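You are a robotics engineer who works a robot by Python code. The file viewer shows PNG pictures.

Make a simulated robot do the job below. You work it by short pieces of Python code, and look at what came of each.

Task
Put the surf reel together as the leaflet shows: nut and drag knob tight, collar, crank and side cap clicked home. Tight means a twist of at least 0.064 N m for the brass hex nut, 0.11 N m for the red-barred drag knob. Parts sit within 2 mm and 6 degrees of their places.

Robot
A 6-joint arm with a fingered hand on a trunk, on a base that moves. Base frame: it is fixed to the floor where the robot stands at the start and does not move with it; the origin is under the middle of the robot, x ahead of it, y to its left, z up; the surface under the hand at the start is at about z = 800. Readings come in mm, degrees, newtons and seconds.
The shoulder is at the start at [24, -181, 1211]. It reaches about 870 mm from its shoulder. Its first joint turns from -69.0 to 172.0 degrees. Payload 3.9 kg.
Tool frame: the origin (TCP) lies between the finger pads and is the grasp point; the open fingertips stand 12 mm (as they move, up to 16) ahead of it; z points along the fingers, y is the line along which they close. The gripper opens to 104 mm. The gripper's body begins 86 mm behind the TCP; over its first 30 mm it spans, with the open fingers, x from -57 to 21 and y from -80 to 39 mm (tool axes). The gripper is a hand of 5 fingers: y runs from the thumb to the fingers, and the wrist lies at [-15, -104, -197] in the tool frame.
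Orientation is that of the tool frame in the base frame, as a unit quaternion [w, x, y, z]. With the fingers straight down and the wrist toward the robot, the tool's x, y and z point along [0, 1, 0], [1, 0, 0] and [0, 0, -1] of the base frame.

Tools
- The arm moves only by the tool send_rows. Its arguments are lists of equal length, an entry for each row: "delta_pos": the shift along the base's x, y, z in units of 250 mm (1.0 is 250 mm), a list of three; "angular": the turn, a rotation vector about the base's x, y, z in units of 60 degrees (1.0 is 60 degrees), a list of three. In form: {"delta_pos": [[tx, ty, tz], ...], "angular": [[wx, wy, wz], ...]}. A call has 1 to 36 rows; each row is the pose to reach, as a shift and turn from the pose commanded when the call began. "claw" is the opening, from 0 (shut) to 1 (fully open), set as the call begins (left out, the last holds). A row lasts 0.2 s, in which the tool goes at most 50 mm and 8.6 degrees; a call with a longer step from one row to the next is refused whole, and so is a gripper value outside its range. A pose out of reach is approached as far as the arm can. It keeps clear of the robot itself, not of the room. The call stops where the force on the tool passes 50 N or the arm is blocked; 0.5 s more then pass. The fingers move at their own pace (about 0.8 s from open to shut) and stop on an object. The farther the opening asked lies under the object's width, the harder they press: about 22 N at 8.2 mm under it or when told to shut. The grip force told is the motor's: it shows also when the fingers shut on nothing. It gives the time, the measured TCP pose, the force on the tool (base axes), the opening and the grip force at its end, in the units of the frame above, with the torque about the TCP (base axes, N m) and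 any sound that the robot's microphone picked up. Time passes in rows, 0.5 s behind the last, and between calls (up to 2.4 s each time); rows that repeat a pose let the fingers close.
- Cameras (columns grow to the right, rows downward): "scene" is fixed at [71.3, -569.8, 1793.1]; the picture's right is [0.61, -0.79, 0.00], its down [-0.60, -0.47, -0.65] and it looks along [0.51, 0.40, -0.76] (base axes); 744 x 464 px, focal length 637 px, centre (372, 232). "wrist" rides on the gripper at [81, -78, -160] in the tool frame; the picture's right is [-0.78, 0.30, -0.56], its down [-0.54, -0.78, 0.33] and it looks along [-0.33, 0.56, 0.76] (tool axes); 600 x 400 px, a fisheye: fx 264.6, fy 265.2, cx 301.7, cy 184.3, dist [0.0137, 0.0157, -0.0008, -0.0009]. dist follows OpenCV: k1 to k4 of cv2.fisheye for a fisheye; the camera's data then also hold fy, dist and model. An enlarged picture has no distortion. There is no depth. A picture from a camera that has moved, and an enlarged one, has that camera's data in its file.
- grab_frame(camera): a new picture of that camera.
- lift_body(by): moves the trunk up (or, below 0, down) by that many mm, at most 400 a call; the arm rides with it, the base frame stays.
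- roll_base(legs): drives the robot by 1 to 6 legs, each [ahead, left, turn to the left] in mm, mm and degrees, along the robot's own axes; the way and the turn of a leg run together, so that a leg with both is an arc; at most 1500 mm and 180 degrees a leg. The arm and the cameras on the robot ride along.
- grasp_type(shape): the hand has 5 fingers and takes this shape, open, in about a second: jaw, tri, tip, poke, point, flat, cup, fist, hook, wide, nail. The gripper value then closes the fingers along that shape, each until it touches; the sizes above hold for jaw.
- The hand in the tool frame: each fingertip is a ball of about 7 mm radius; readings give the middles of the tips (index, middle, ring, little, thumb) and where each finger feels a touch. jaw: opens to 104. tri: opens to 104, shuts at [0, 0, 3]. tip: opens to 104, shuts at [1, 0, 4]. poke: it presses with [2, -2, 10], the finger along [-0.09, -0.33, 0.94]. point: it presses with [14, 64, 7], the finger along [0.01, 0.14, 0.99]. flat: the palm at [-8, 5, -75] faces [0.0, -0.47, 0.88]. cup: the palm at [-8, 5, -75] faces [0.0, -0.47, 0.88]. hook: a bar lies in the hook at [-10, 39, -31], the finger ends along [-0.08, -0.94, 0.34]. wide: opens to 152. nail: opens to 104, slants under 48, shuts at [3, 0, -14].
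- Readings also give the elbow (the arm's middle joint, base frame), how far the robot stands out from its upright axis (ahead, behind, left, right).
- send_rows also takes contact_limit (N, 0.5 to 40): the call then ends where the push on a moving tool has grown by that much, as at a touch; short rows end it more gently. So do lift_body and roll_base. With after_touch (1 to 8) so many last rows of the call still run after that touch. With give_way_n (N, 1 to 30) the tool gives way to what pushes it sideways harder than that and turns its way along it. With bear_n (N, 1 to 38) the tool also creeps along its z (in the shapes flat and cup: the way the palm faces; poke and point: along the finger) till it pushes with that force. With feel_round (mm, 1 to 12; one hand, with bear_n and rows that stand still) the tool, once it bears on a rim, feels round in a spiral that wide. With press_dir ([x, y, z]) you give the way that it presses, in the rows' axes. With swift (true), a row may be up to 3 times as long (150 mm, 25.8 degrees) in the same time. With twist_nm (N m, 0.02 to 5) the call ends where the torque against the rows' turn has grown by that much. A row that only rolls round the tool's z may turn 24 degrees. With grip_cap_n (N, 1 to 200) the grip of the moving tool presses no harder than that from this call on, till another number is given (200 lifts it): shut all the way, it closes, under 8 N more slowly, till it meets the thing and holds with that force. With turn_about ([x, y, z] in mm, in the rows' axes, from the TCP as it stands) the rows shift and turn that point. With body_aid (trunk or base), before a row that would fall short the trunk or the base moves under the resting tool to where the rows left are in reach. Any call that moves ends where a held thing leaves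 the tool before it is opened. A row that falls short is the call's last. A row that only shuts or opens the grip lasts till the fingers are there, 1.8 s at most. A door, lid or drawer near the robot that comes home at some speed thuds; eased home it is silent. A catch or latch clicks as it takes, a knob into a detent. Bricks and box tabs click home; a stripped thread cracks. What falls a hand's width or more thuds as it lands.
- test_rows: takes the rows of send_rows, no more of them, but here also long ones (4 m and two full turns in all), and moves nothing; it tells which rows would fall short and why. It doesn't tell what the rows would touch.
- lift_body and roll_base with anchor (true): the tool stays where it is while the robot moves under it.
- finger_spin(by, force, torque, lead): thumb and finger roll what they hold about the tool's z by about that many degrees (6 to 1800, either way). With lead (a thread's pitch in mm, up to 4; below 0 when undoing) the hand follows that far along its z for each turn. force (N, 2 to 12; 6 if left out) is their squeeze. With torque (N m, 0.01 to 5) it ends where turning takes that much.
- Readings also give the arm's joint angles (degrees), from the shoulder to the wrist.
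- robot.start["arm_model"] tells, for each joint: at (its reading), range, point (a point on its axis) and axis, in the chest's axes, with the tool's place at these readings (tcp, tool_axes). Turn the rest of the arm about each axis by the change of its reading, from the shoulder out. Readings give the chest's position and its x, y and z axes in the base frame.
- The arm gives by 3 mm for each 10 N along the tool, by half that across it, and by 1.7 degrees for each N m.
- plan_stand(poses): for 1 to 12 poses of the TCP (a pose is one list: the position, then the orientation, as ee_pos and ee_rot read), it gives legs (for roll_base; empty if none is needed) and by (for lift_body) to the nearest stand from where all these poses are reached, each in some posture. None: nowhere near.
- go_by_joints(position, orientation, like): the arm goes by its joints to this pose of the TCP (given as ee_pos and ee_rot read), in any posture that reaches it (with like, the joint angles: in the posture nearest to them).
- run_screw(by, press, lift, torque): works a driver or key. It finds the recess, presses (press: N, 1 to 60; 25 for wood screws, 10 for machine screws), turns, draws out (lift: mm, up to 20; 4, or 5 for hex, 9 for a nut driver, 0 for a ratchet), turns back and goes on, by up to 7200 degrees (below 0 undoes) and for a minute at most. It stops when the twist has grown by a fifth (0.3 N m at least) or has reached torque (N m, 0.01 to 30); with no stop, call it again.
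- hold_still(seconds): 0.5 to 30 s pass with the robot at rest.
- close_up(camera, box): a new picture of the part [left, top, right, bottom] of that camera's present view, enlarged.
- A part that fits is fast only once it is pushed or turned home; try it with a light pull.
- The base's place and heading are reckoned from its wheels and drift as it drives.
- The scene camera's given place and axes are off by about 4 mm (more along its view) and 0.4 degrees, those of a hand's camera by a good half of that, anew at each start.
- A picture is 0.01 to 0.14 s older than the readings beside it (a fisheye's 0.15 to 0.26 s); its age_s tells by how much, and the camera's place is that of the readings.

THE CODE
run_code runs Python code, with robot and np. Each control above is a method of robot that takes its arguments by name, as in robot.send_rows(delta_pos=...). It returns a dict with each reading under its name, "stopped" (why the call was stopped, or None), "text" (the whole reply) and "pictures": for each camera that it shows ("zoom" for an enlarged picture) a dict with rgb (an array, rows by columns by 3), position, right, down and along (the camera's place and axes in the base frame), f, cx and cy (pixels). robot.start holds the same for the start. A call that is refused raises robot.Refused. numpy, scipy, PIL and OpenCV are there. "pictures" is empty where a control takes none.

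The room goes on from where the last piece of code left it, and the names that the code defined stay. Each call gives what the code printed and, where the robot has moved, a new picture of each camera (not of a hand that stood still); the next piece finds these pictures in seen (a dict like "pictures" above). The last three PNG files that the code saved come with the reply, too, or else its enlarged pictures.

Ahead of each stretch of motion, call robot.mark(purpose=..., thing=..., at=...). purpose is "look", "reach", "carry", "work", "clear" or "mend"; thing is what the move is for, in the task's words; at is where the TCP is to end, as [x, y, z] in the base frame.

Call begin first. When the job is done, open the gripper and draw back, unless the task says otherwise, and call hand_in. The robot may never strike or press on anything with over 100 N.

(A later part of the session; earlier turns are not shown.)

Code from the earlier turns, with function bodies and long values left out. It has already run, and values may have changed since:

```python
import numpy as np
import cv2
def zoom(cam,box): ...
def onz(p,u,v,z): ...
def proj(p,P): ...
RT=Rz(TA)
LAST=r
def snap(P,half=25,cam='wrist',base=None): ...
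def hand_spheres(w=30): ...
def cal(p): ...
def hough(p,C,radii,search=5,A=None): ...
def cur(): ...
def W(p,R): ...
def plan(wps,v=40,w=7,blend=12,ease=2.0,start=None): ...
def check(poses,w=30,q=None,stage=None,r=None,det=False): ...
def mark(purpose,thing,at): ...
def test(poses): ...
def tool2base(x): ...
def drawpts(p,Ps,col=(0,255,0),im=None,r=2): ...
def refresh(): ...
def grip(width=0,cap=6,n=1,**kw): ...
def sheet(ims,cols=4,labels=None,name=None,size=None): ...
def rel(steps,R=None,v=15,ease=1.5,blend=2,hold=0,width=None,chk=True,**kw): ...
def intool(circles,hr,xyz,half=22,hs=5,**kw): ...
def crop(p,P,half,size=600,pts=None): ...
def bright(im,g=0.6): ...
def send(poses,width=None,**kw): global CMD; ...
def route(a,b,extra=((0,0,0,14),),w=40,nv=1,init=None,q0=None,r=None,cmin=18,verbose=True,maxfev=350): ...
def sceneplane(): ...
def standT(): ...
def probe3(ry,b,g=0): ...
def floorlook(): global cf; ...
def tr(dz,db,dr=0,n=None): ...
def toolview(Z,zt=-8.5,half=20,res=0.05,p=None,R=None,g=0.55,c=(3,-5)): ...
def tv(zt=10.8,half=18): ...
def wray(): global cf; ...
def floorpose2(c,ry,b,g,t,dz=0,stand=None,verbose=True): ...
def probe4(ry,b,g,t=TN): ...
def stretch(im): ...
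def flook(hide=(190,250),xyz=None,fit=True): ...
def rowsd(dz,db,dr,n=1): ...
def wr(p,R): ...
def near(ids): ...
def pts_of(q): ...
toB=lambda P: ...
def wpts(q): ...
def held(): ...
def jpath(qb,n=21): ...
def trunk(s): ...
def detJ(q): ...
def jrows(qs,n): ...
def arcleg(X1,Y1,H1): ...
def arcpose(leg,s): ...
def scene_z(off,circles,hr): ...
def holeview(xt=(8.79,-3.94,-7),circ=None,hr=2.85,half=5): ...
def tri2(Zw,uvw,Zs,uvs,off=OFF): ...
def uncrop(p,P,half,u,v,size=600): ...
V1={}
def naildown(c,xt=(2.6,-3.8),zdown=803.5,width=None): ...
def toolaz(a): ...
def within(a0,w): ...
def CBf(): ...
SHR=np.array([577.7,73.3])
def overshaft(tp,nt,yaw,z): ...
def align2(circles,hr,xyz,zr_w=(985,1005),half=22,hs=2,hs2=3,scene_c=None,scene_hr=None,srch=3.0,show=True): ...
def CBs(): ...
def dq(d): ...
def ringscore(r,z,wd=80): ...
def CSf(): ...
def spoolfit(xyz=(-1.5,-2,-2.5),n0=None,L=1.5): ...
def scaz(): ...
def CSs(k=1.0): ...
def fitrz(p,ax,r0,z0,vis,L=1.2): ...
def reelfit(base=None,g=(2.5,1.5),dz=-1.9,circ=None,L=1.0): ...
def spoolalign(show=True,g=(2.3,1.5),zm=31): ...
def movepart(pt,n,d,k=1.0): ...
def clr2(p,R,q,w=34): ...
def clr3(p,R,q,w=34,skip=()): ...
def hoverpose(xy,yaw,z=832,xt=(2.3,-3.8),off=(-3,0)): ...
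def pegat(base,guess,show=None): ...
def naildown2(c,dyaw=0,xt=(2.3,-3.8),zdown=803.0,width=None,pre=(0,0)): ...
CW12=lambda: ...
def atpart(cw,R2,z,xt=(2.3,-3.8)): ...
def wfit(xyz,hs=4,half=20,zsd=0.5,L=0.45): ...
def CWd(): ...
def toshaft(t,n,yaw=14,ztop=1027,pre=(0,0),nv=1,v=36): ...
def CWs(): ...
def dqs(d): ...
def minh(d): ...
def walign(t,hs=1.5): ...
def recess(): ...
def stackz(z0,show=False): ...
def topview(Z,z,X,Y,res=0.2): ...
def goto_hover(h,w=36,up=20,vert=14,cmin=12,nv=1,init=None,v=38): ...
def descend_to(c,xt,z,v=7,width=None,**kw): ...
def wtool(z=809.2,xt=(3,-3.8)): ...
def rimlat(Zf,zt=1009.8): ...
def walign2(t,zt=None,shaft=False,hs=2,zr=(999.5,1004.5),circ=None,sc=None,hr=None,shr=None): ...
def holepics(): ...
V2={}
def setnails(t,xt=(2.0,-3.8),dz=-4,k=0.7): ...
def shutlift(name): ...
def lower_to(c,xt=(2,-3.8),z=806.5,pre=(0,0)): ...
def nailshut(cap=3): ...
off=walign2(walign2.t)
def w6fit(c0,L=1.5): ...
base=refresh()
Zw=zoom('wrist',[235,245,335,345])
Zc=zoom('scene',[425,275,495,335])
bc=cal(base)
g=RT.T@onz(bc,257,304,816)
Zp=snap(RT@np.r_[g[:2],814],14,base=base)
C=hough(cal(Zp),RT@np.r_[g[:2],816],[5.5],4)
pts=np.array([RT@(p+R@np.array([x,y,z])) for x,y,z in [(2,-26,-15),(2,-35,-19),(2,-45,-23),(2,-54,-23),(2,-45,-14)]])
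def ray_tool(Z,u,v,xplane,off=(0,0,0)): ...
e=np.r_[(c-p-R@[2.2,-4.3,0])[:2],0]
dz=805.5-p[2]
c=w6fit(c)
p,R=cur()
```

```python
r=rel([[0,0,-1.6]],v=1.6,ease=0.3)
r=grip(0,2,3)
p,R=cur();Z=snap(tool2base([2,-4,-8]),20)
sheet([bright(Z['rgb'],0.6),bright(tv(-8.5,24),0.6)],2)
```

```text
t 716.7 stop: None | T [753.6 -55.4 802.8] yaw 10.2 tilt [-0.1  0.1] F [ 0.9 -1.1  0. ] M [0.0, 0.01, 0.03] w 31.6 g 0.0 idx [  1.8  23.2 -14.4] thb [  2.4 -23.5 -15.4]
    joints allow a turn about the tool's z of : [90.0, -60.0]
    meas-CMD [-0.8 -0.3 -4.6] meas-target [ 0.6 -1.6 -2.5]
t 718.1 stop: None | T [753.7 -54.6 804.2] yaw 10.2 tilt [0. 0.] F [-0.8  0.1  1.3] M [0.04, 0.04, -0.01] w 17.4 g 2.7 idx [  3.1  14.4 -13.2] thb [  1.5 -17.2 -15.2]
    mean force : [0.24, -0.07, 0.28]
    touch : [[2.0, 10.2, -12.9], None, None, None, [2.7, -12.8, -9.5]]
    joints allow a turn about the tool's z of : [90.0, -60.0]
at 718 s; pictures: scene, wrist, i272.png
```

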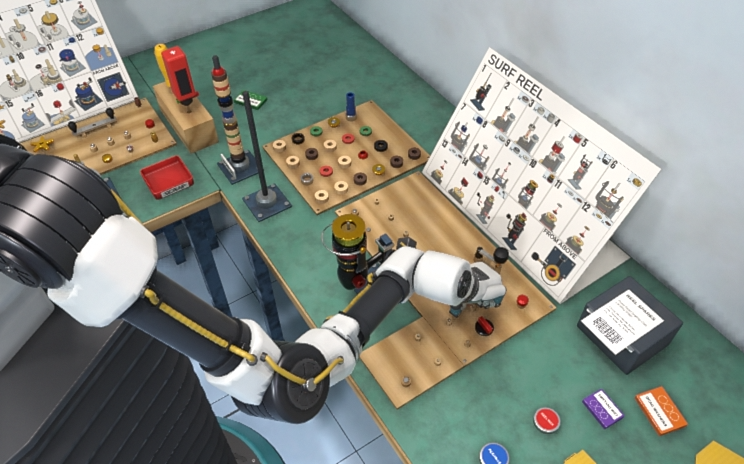

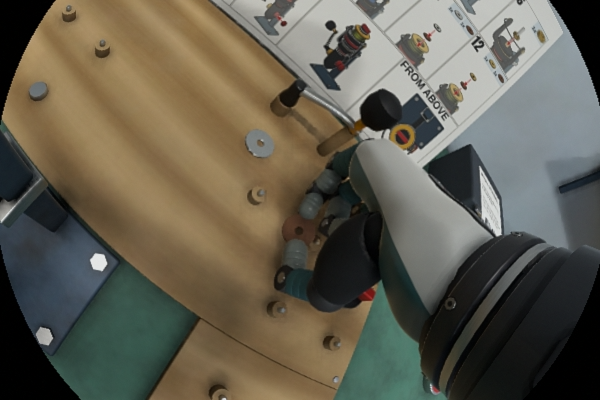

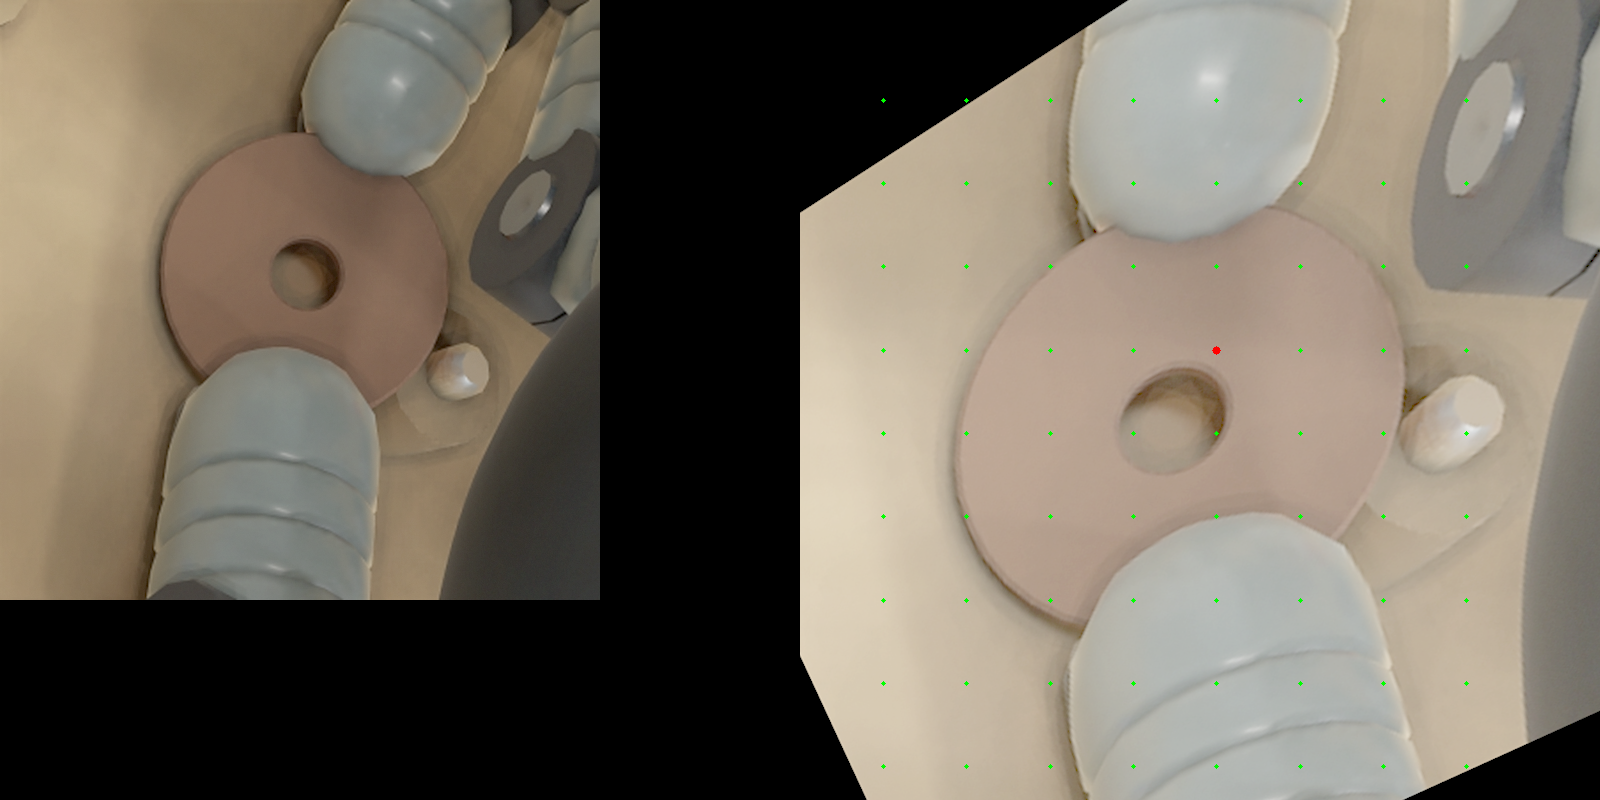

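```python
p,R=cur();mark('work','brown washer',p+[6,8,0])
r=rel([[6,8,0.3]],v=4,ease=0.6)
r=grip(32,200,1)
p,R=cur();Z=snap(tool2base([2,-4,-6]),26)
sheet([bright(Z['rgb'],0.6),bright(tv(p[2]-809,24),0.6)],2)
```

```text
t 719.2 stop: None | T [761.6 -46.6 804.9] yaw 10.2 tilt [-0.1  0.1] F [-0.2  0.7 -1.2] M [0.02, -0.01, 0.02] w 16.5 g 2.2 idx [  3.1  14.4 -13.2] thb [  1.5 -17.2 -15.2]
    touch : [[1.8, 9.5, -12.4], None, None, None, [3.0, -12.0, -7.4]]
    joints allow a turn about the tool's z of : [90.0, -60.0]
    meas-CMD [ 1.2  0.5 -2.8] meas-target [1.8 0.5 0.2]
t 720.3 stop: None | T [761.4 -46.6 804.7] yaw 10.2 tilt [-0.1  0.1] F [-0.6 -0.7  0.8] M [-0.01, -0.04, -0.01] w 32.7 g 0.1 idx [  1.8  23.4 -14.4] thb [  0.8 -23.6 -14.6]
    mean force : [0.09, 0.06, 0.12]
    joints allow a turn about the tool's z of : [90.0, -60.0]
at 720 s; pictures: scene, wrist, i273.png
```

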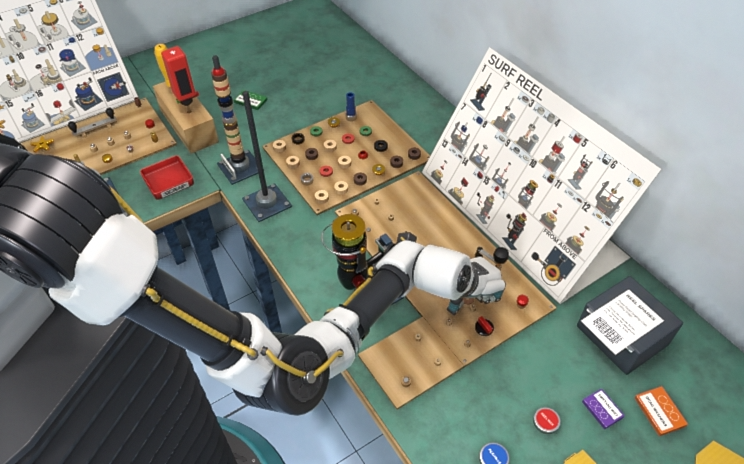

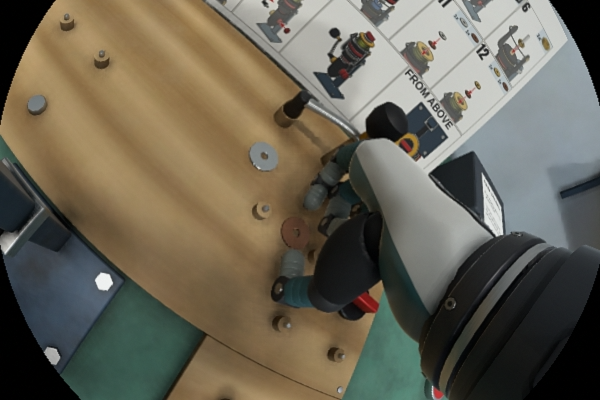

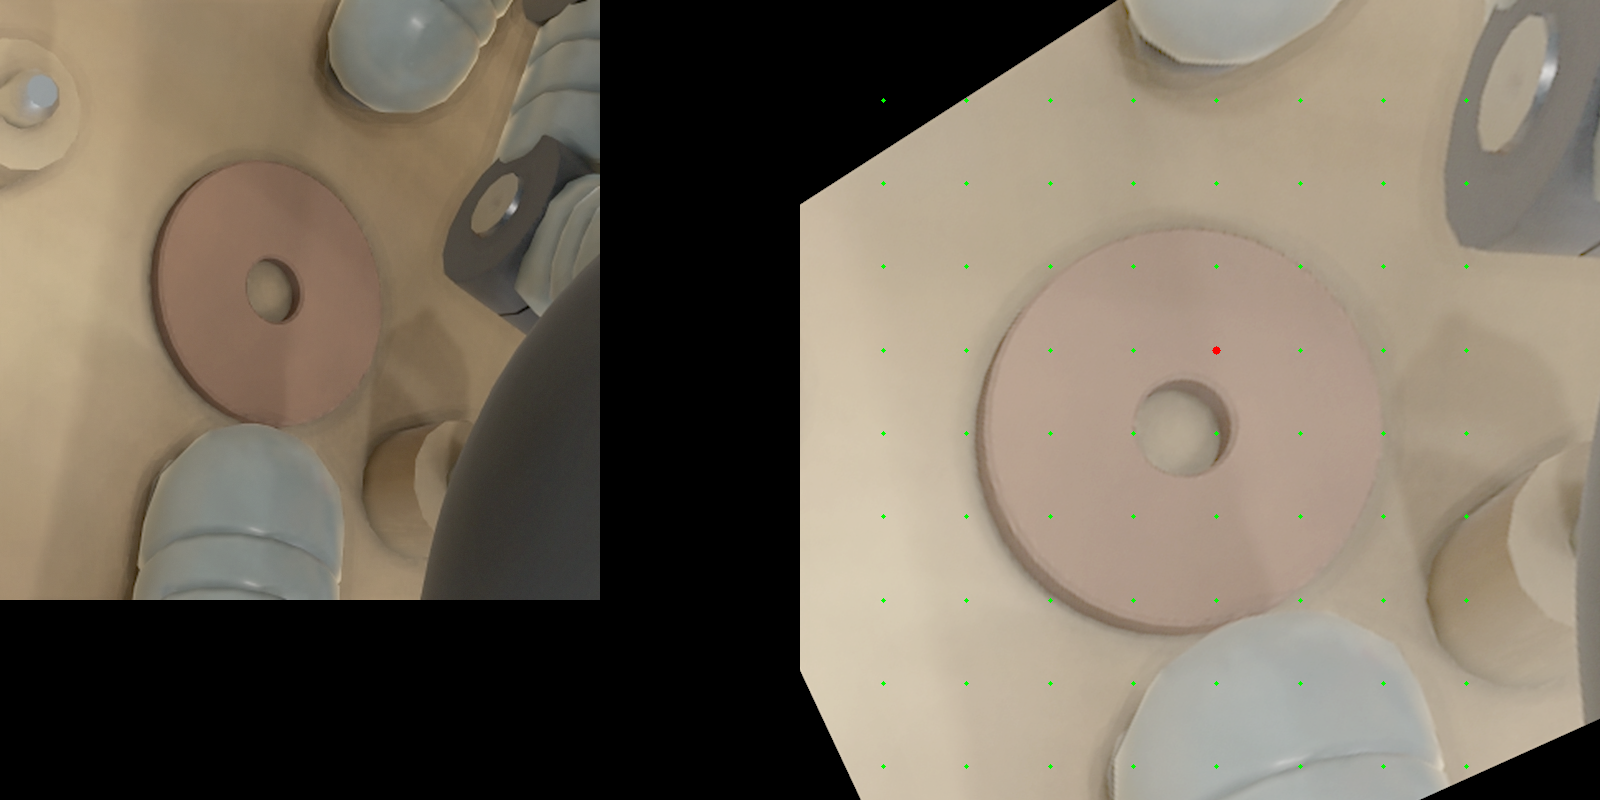

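```python
p,R=cur();mark('reach','brown washer',np.r_[p[:2],801])
t=setnails(np.array([2,-4.2,0]),dz=-2.2)
if -1<t[0]<4.2 and abs(t[1]+3.8)<3: t=shutlift('brown washer')
base=refresh();V2['crank_b']=zoom('wrist',[250,75,400,185]);V2['base4']=base
sheet([bright(intool.im,0.6),bright(tv(t[2],18),0.6)],2)
```

```text
t 720.9 stop: None | T [759.8 -46.1 802.5] yaw 10.2 tilt [-0.1  0.1] F [ 0.4  0.6 -0.3] M [0.04, -0.02, -0.02] w 32.7 g 0.1 idx [  1.8  23.4 -14.4] thb [  2.3 -24.3 -15.4]
    joints allow a turn about the tool's z of : [90.0, -60.0]
    meas-CMD [-0.6  0.9 -3. ] meas-target [-0.2 -0.1  0.8]
t 722.2 stop: None | T [759.8 -46.3 800.5] yaw 10.2 tilt [0.2 0. ] F [ 0.5 -0.   2.2] M [-0.01, -0.08, -0.02] w 32.3 g 0.0 idx [  2.4  23.4 -13.4] thb [  2.3 -24.3 -15.4]
    mean force : [0.0, -0.43, 1.84]
    touch : [[6.0, 19.0, -6.4], None, None, None, None]
    joints allow a turn about the tool's z of : [90.0, -60.0]
tool [ 2.98 -5.19 -8.3 ] table [752.21 -43.88 809.2 ] tilt [-0.   0.8] inl 0.93
t 723.7 stop: None | T [759.6 -46.4 801.9] yaw 10.2 tilt [0.1 0.1] F [-0.7  0.7  2.6] M [0.0, -0.05, 0.02] w 17.3 g 3.2 idx [  2.7  14.1 -14.1] thb [  1.8 -18.3 -14.7]
    mean force : [0.18, -0.17, 3.36]
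    touch : [[1.0, 11.1, -7.7], None, None, None, [-1.2, -12.1, -7.1]]
    joints allow a turn about the tool's z of : [90.0, -60.0]
t 724.9 stop: None | T [757.5 -47.9 822.1] yaw 10.2 tilt [-0.1 -0.1] F [-0.7 -0.5 -0.1] M [0.04, 0.0, -0.03] w 16.5 g 2.9 idx [  3.   15.5 -13. ] thb [  1.7 -17.5 -14.9]
    touch : [[-1.7, 11.2, -8.2], None, None, None, [-1.2, -11.3, -7.4]]
    joints allow a turn about the tool's z of : [100.0, -60.0]
    meas-CMD [-2.9 -0.8 -7.4] meas-target [-2.1 -1.5 -3.8]
tool [ 2.64 -4.42 -8.11] table [753.63 -45.95 831.45] tilt [2.9 1.3] inl 0.84
at 725 s; pictures: scene, wrist, i274.png
```

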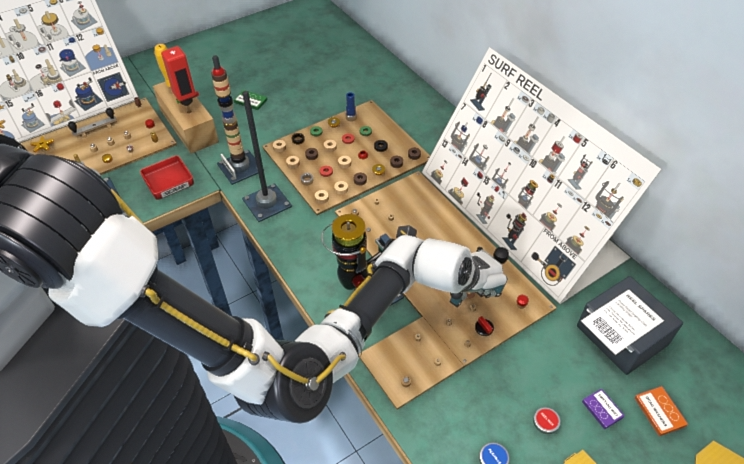

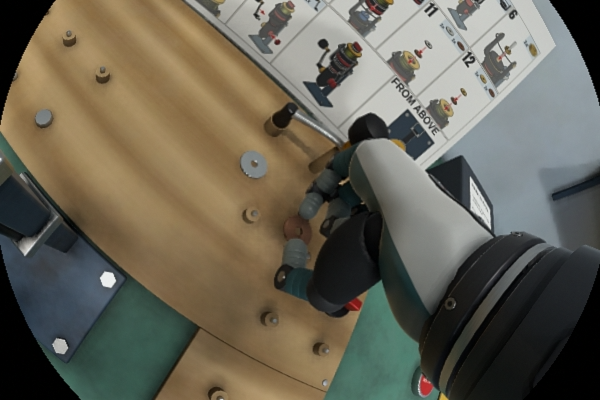

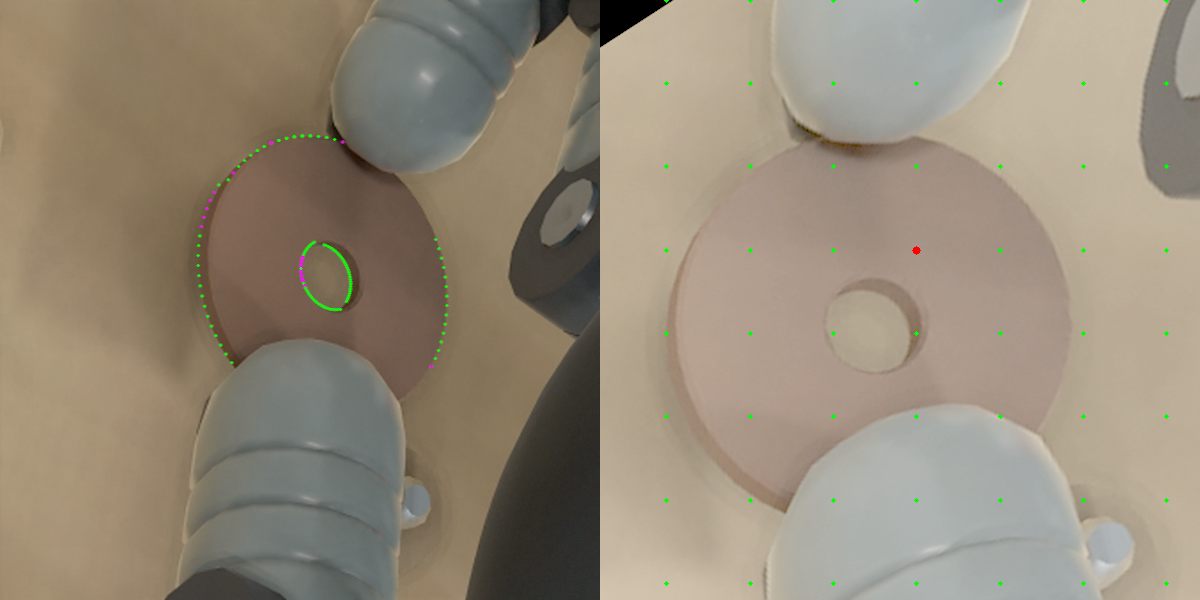

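```python
r=toshaft(t,intool.n,pre=(-1.3,0.2),ztop=1028)
off=walign2(t);print(minh(-off))
```

```text
route [[606.0, 56.0, 1058.0, 9.0]] len 430 pen 3 margin 8 clear 7 q2max 39
check: rows 17 margin 8 clearance 19 ('rotor', 47) step 9 q [ -7.  21.   0. 135.   3. -92.  31.]
Traceback (most recent call last):
  File "code387", line 1, in <module>
    r=toshaft(t,intool.n,pre=(-1.3,0.2),ztop=1028)
  File "code343", line 10, in toshaft
    if d<70 and cc[2]<1024: raise Exception('low %s'%cc)
                            ^^^^^^^^^^^^^^^^^^^^^^^^^^^^
Exception: low [ 630.82642105   37.90456748 1020.77746035]
at 725 s; pictures: scene, wrist
```

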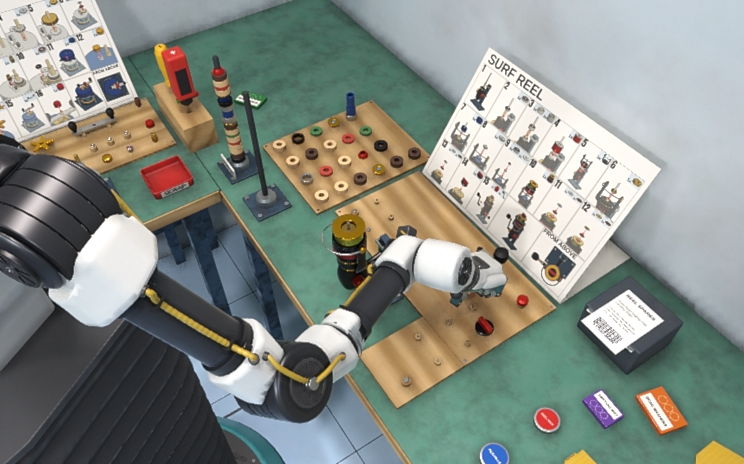

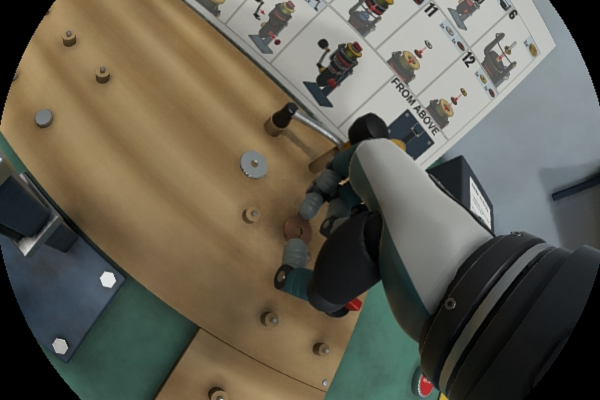

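```python
KN=((2,-47,-19,11),(2,-25,-15,9),(2,42,-24,11))
def toshaft(t,n,yaw=14,ztop=1027,pre=(0,0),nv=1,v=36,rad=13):
    p,R=cur();nt=R.T@(RT.T@n);nt=nt*0.6+np.array([0,0,-0.4]);nt/=np.linalg.norm(nt)
    g=overshaft(t,nt,yaw,ztop);g=W(g[0]+[pre[0],pre[1],0],g[1]);g0=W(g[0]+[0,0,14],g[1])
    wps=route(W(p,R),g0,extra=((t[0],t[1],t[2]-6,rad),)+KN,w=20,nv=nv,cmin=20)
    ps=plan(wps,v=v,w=7,blend=25,ease=2.5);ps+=plan([g],start=g0,v=4,ease=1)[0:];ps+=[ps[-1]]
    m,c,j=check(ps,w=20);tt=test(ps)
    if 'short' in tt or m<0.5 or j>25: raise Exception(tt)
    for p_,R_ in ps:
        cc=p_+R_@t;d=np.hypot(*(cc[:2]-SHR))
        if d<55 and cc[2]<1024: raise Exception('low %s'%cc)
    return send(ps)
r=toshaft(t,intool.n,pre=(-1.3,0.2),ztop=1028)
off=walign2(t);print(minh(-off))
```

```text
route [[605.0, 54.0, 1065.0, 13.0]] len 444 pen 3 margin 8 clear 9 q2max 43
check: rows 19 margin 8 clearance 20 ('rotor', 47) step 9 q [ -7.  21.   0. 135.   3. -92.  31.]
t 729.4 stop: None | T [ 583.    74.5 1021.5] yaw 14.0 tilt [1.8 0.7] F [-0.2 -0.5  0.4] M [-0.01, 0.03, 0.0] w 16.4 g 3.2 idx [  3.   15.1 -13.3] thb [  3.7 -17.3 -15.3]
    touch : [[-1.0, 10.0, -7.3], None, None, None, [-1.1, -12.5, -7.1]]
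    joints allow a turn about the tool's z of : [70.0, -40.0]
    meas-CMD [-0.5  1.6 -4.7] meas-target [1.5 2.3 1.5]
part [ 577.87   75.26 1029.77] tilt [-0.4 -0.6] inl 0.99 tool [ 2.79 -4.6  -8.11]
  wrist lat -0.51 (rim inl 0.81) scene lat 0.72 inl 0.93 part minus shaft [-0.87 -0.1   0.  ] z by scene 1029.0
(np.float64(1.26931326467453), array([-1.1, -1.3,  1.3, -1.2,  0.2, -1. ]))
at 729 s; pictures: scene, wrist, i275.png
```

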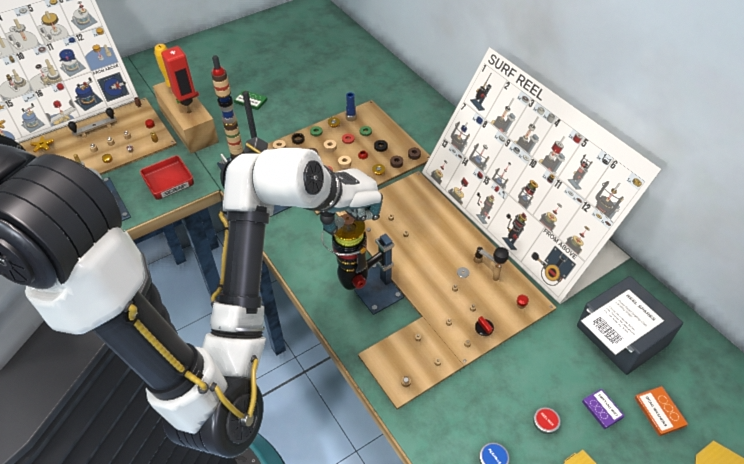

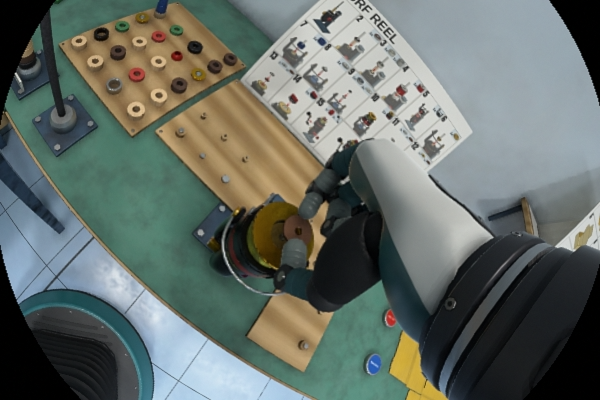

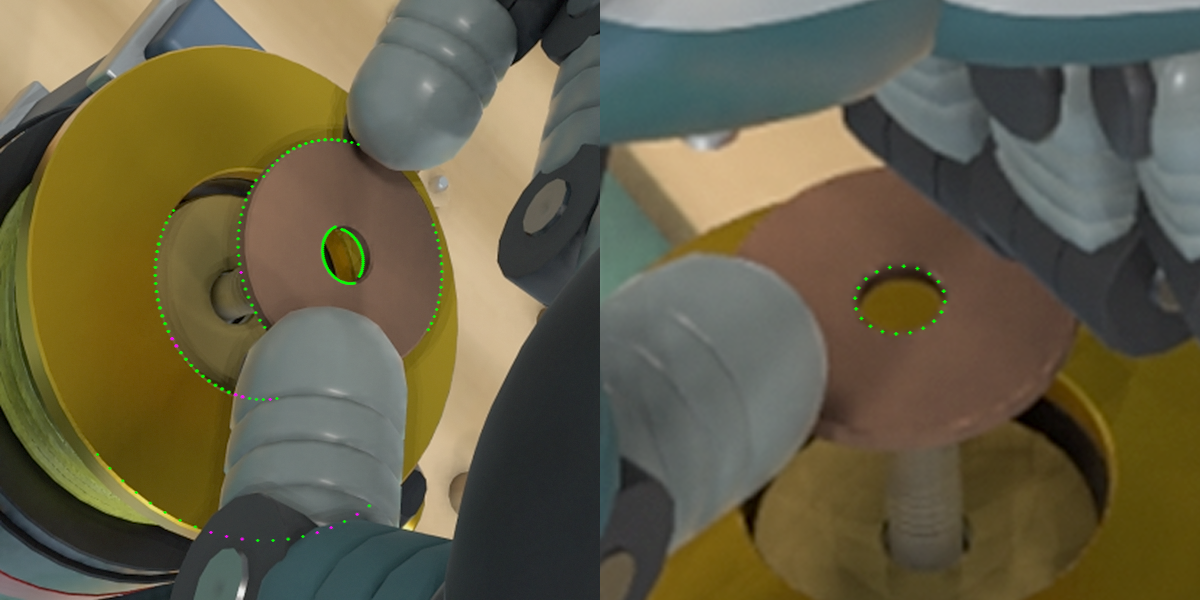

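```python
r=rel([[0.2,-0.4,-5.5]],v=1.9,ease=0.4,hold=1)
off=walign2(walign2.t);print(minh(-off))
```

```text
t 730.1 stop: None | T [ 581.9   71.7 1014.9] yaw 14.0 tilt [1.8 0.7] F [0.9 0.3 0. ] M [0.01, -0.01, 0.02] w 16.4 g 3.0 idx [  3.   15.1 -13.3] thb [  3.7 -17.3 -15.3]
    touch : [[-0.6, 10.2, -8.4], None, None, None, [-1.1, -11.8, -6.9]]
    joints allow a turn about the tool's z of : [70.0, -70.0]
    meas-CMD [-1.9 -0.7 -5.8] meas-target [-1.6 -1.6 -1.4]
part [ 576.91   73.57 1024.43] tilt [-0.4 -0.2] inl 0.99 tool [ 2.79 -4.57 -8.11]
  wrist lat 0.03 (rim inl 0.71) scene lat 0.45 inl 0.92 part minus shaft [-0.38  0.24  0.  ] z by scene 1022.9
(np.float64(3.5027679341771454), array([ 0.2, -2.3,  0.3, -1.6,  0.3, -3.5]))
at 730 s; pictures: scene, wrist, i276.png
```

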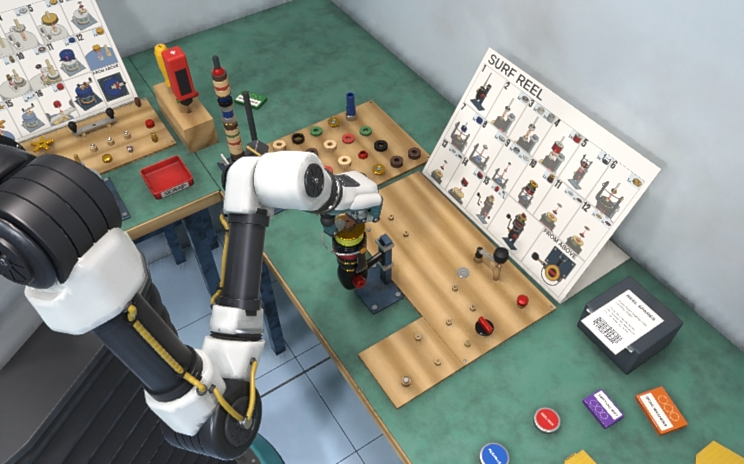

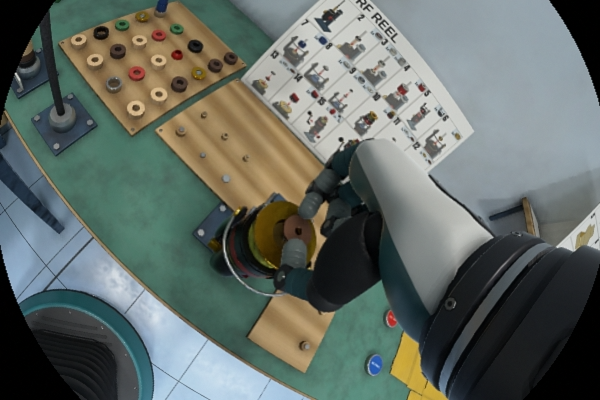

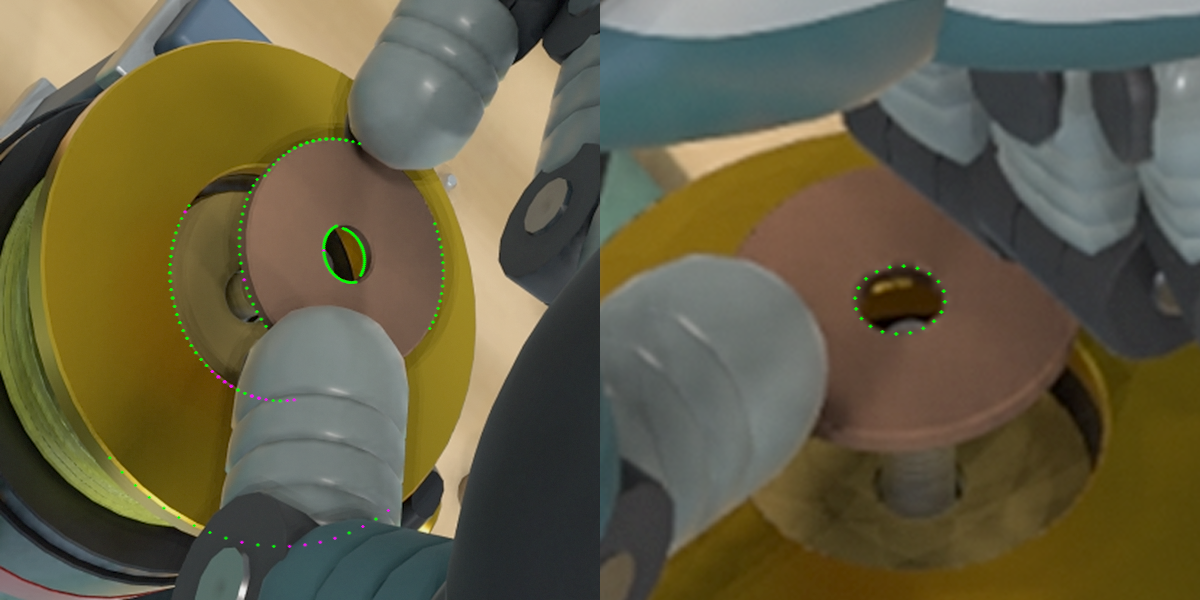

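```python
r=rel([[0.2,-0.35,-2.2],[0.1,-0.5,-8.8]],v=1.2,ease=0.3,blend=0.3,contact_limit=3)
recess()
```

```text
t 732.1 stop: None | T [ 584.4   71.9 1006.9] yaw 14.0 tilt [1.8 0.7] F [-0.2 -0.7 -0.1] M [-0.01, 0.0, 0.03] w 16.8 g 3.1 idx [  2.9  14.6 -14.1] thb [  3.5 -17.9 -15.2]
    touch : [[-1.3, 10.0, -7.7], None, None, None, [-0.3, -11.8, -7.0]]
    joints allow a turn about the tool's z of : [70.0, -130.0]
    meas-CMD [ 0.5 -0.1 -5. ] meas-target [ 2.   0.3 -0.7]
at 732 s; pictures: scene, wrist, i277.png
```

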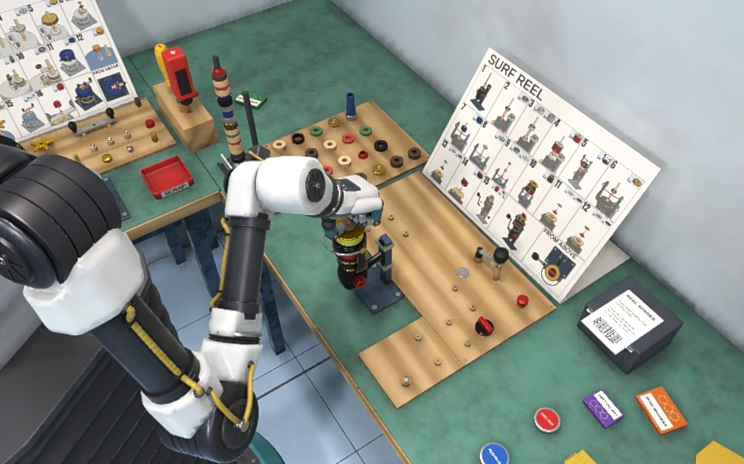

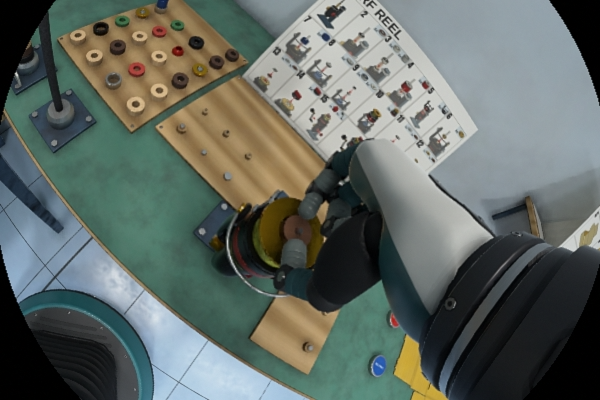

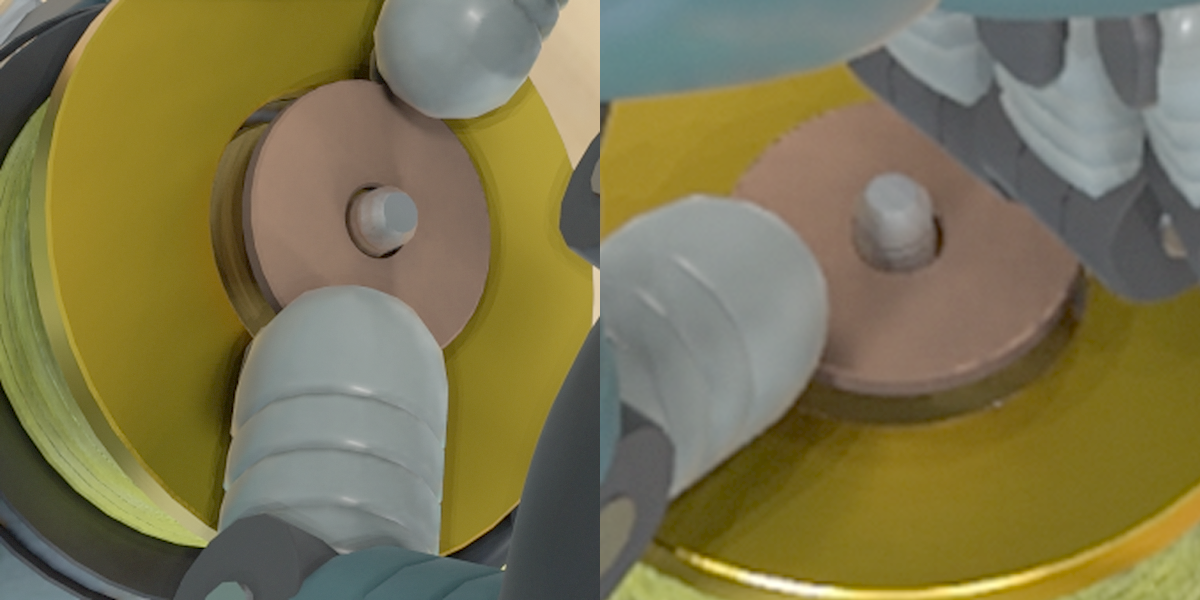

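```python
p,R=cur();mark('clear','brown washer',p+[0,0,20])
r=grip(32,200,1);recess();stackz(1005.3)
refresh();p,R=cur();P_,_=sceneplane();OFS=np.r_[(RT.T@P_)[:2]-[578.0,74.3],-0.5];print(OFS)
Zc=snap(RT@(p+OFS+R@[-10,10,-40]),60,'scene')
H=hand_spheres(32)[8:]
pts=np.array([RT@(p+OFS+R@h_[:3]) for h_ in H]+[RT@(p+OFS+R@(np.array(f)+[0.4,-4.4,0])) for f in LAST['fingertips']])
C=RT@(p+OFS+R@[-10,10,-40]);im=crop(Zc,C,60,1200);pc=cal(Zc);uv0=proj(pc,C)[0];s=Zc['f']/((C-pc['position'])@pc['along']);k=1200/(120*s)
im=bright(im,0.7).copy()
for i,(uv,rr) in enumerate(zip((proj(pc,pts)-uv0)*k+600,list(H[:,3])+[7]*5)):
    cv2.circle(im,(int(uv[0]),int(uv[1])),int(rr*10),(0,255,0) if i<len(H) else (255,0,0),1);cv2.putText(im,str(i+8),(int(uv[0]),int(uv[1])),0,0.6,(255,255,0),1)
sheet([im],1)
```

```text
t 733.4 stop: None | T [ 584.6   72.  1006.8] yaw 14.0 tilt [1.8 0.7] F [ 0.1 -0.1 -0.3] M [0.02, -0.02, -0.01] w 31.8 g 0.1 idx [  2.6  22.3 -12.5] thb [  2.  -24.3 -14.9]
    mean force : [0.04, 0.09, -0.04]
    joints allow a turn about the tool's z of : [70.0, -130.0]
rim z 1009.80 washer z 1006.00 depth 3.80
[ 4.73675546 -0.02081847 -0.5       ]
at 733 s; pictures: scene, wrist, i278.png, i279.png
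```

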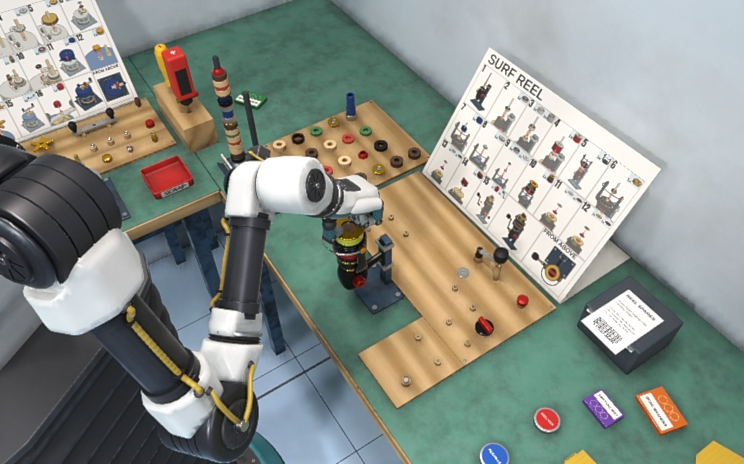

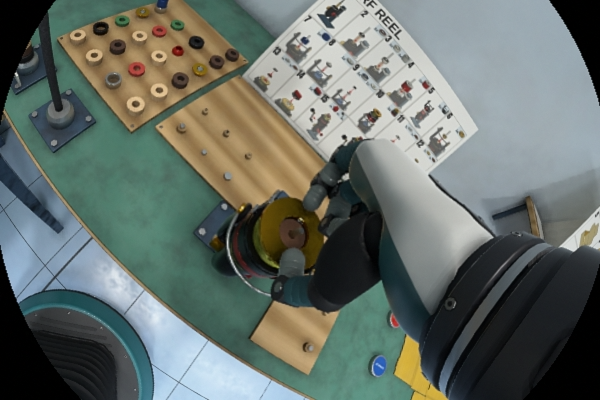

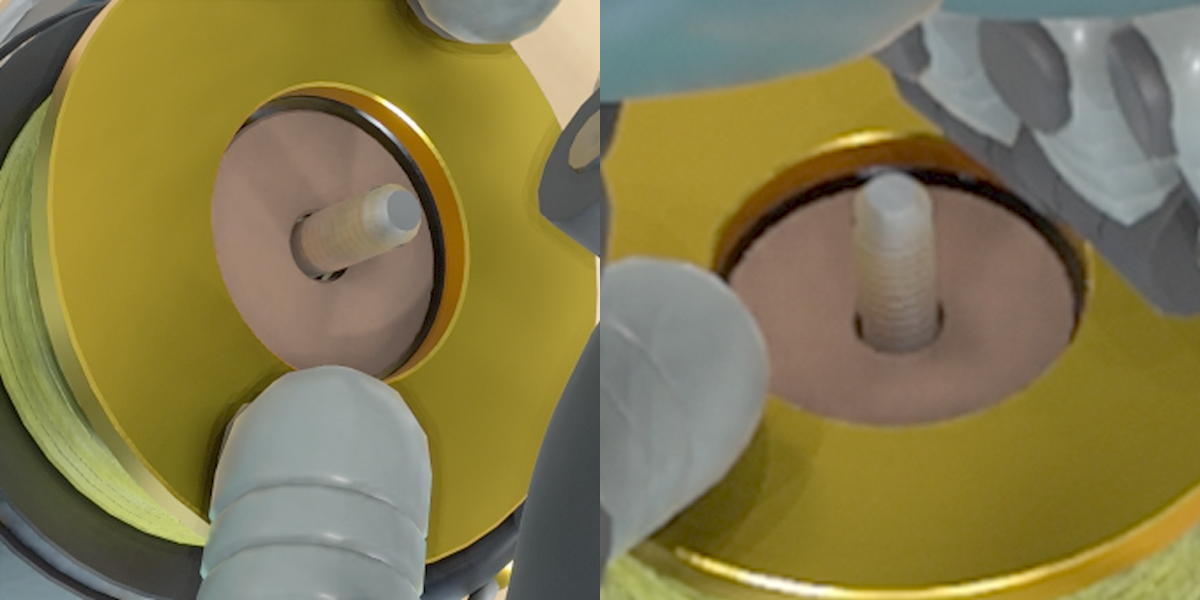

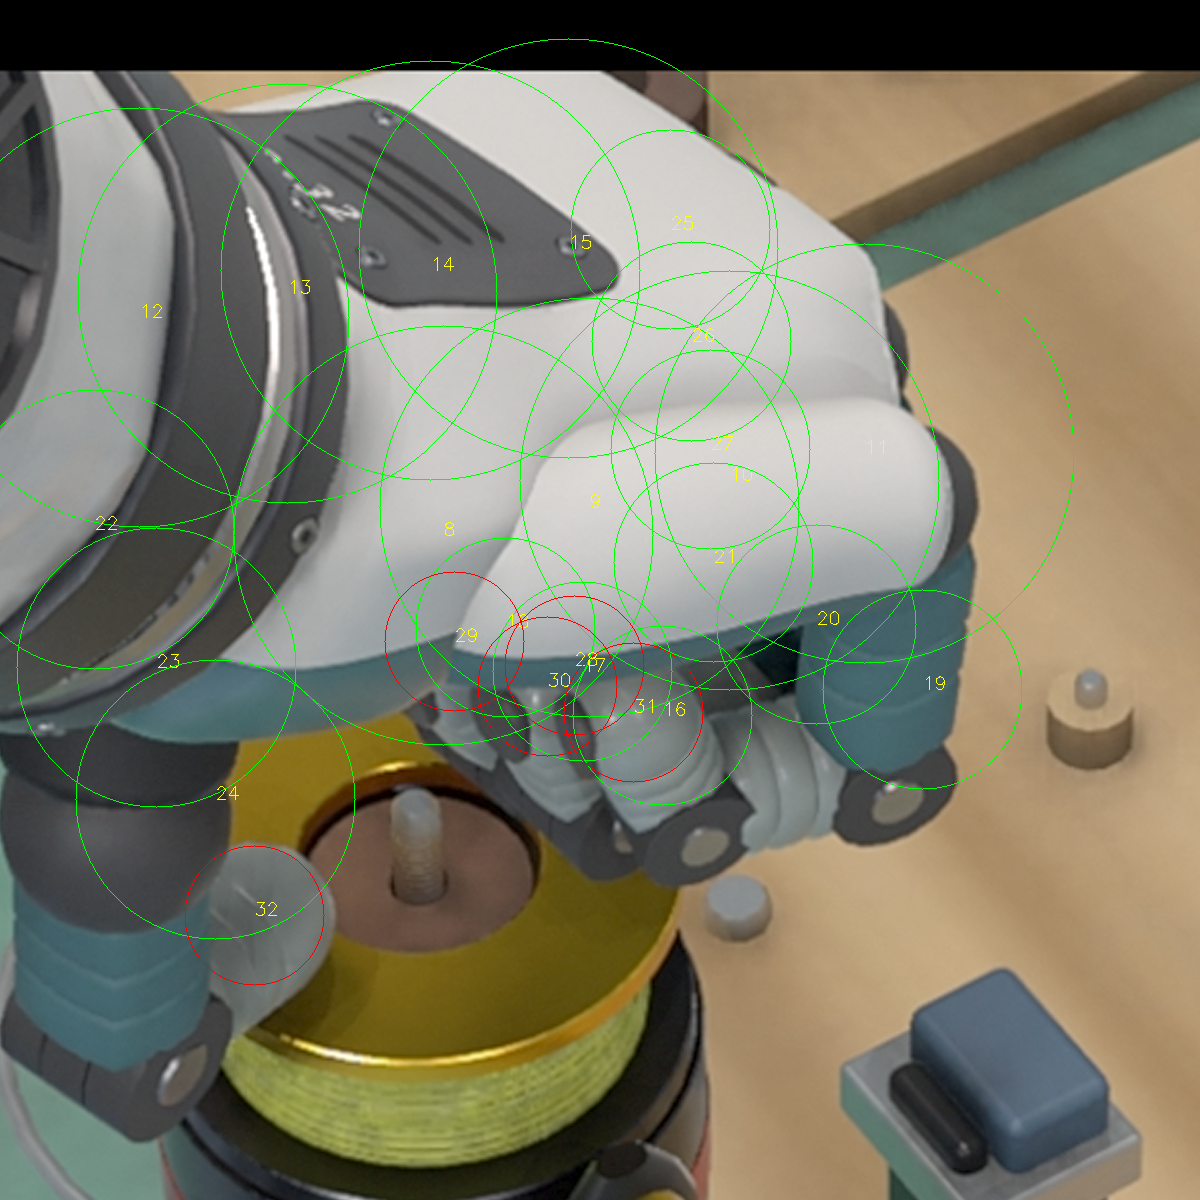

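```python
def fromcrop(u,v,xplane):
    uv=(np.array([u,v])-600)/k+uv0
    return ray_tool(Zc,uv[0],uv[1],xplane,off=OFS).round(1)
print('little PIP',[fromcrop(897,803,x) for x in (-46,-49,-52)])
print('little DIP',[fromcrop(703,848,x) for x in (-42,-45,-48)])
print('ring DIP',[fromcrop(628,832,x) for x in (-30,-33,-36)])
print('thumb IP',[fromcrop(180,1082,x) for x in (-5,-7,-9)])
print(LAST['fingertips'])
Zw=zoom('wrist',[290,130,400,240])
Zk=snap(RT@np.array([834,-15,845]),55,'scene')
print(V1.keys())
sheet([bright(Zw['rgb'],0.6),bright(crop(Zk,RT@np.array([834,-15,845]),52,900),0.7)],2)
```

```text
little PIP [array([-46. ,  14.9, -33.1]), array([-49. ,  11.8, -38.3]), array([-52. ,   8.8, -43.5])]
little DIP [array([-42. ,  -8.2, -43.7]), array([-45. , -11.1, -48.8]), array([-48. , -14. , -53.9])]
ring DIP [array([-30. ,  -6.9, -35.1]), array([-33. ,  -9.7, -40.1]), array([-36. , -12.5, -45.1])]
thumb IP [array([ -5. , -46.8, -11.2]), array([ -7. , -48.4, -14.4]), array([ -9. , -50.1, -17.7])]
[[2.6, 22.3, -12.5], [-8.6, -3.9, -48.1], [-24.5, -6.4, -56.2], [-37.0, -6.9, -62.7], [2.0, -24.3, -14.9]]
dict_keys(['knob', 'w6', 'cap', 'crank'])
at 733 s; pictures: i280.png
```

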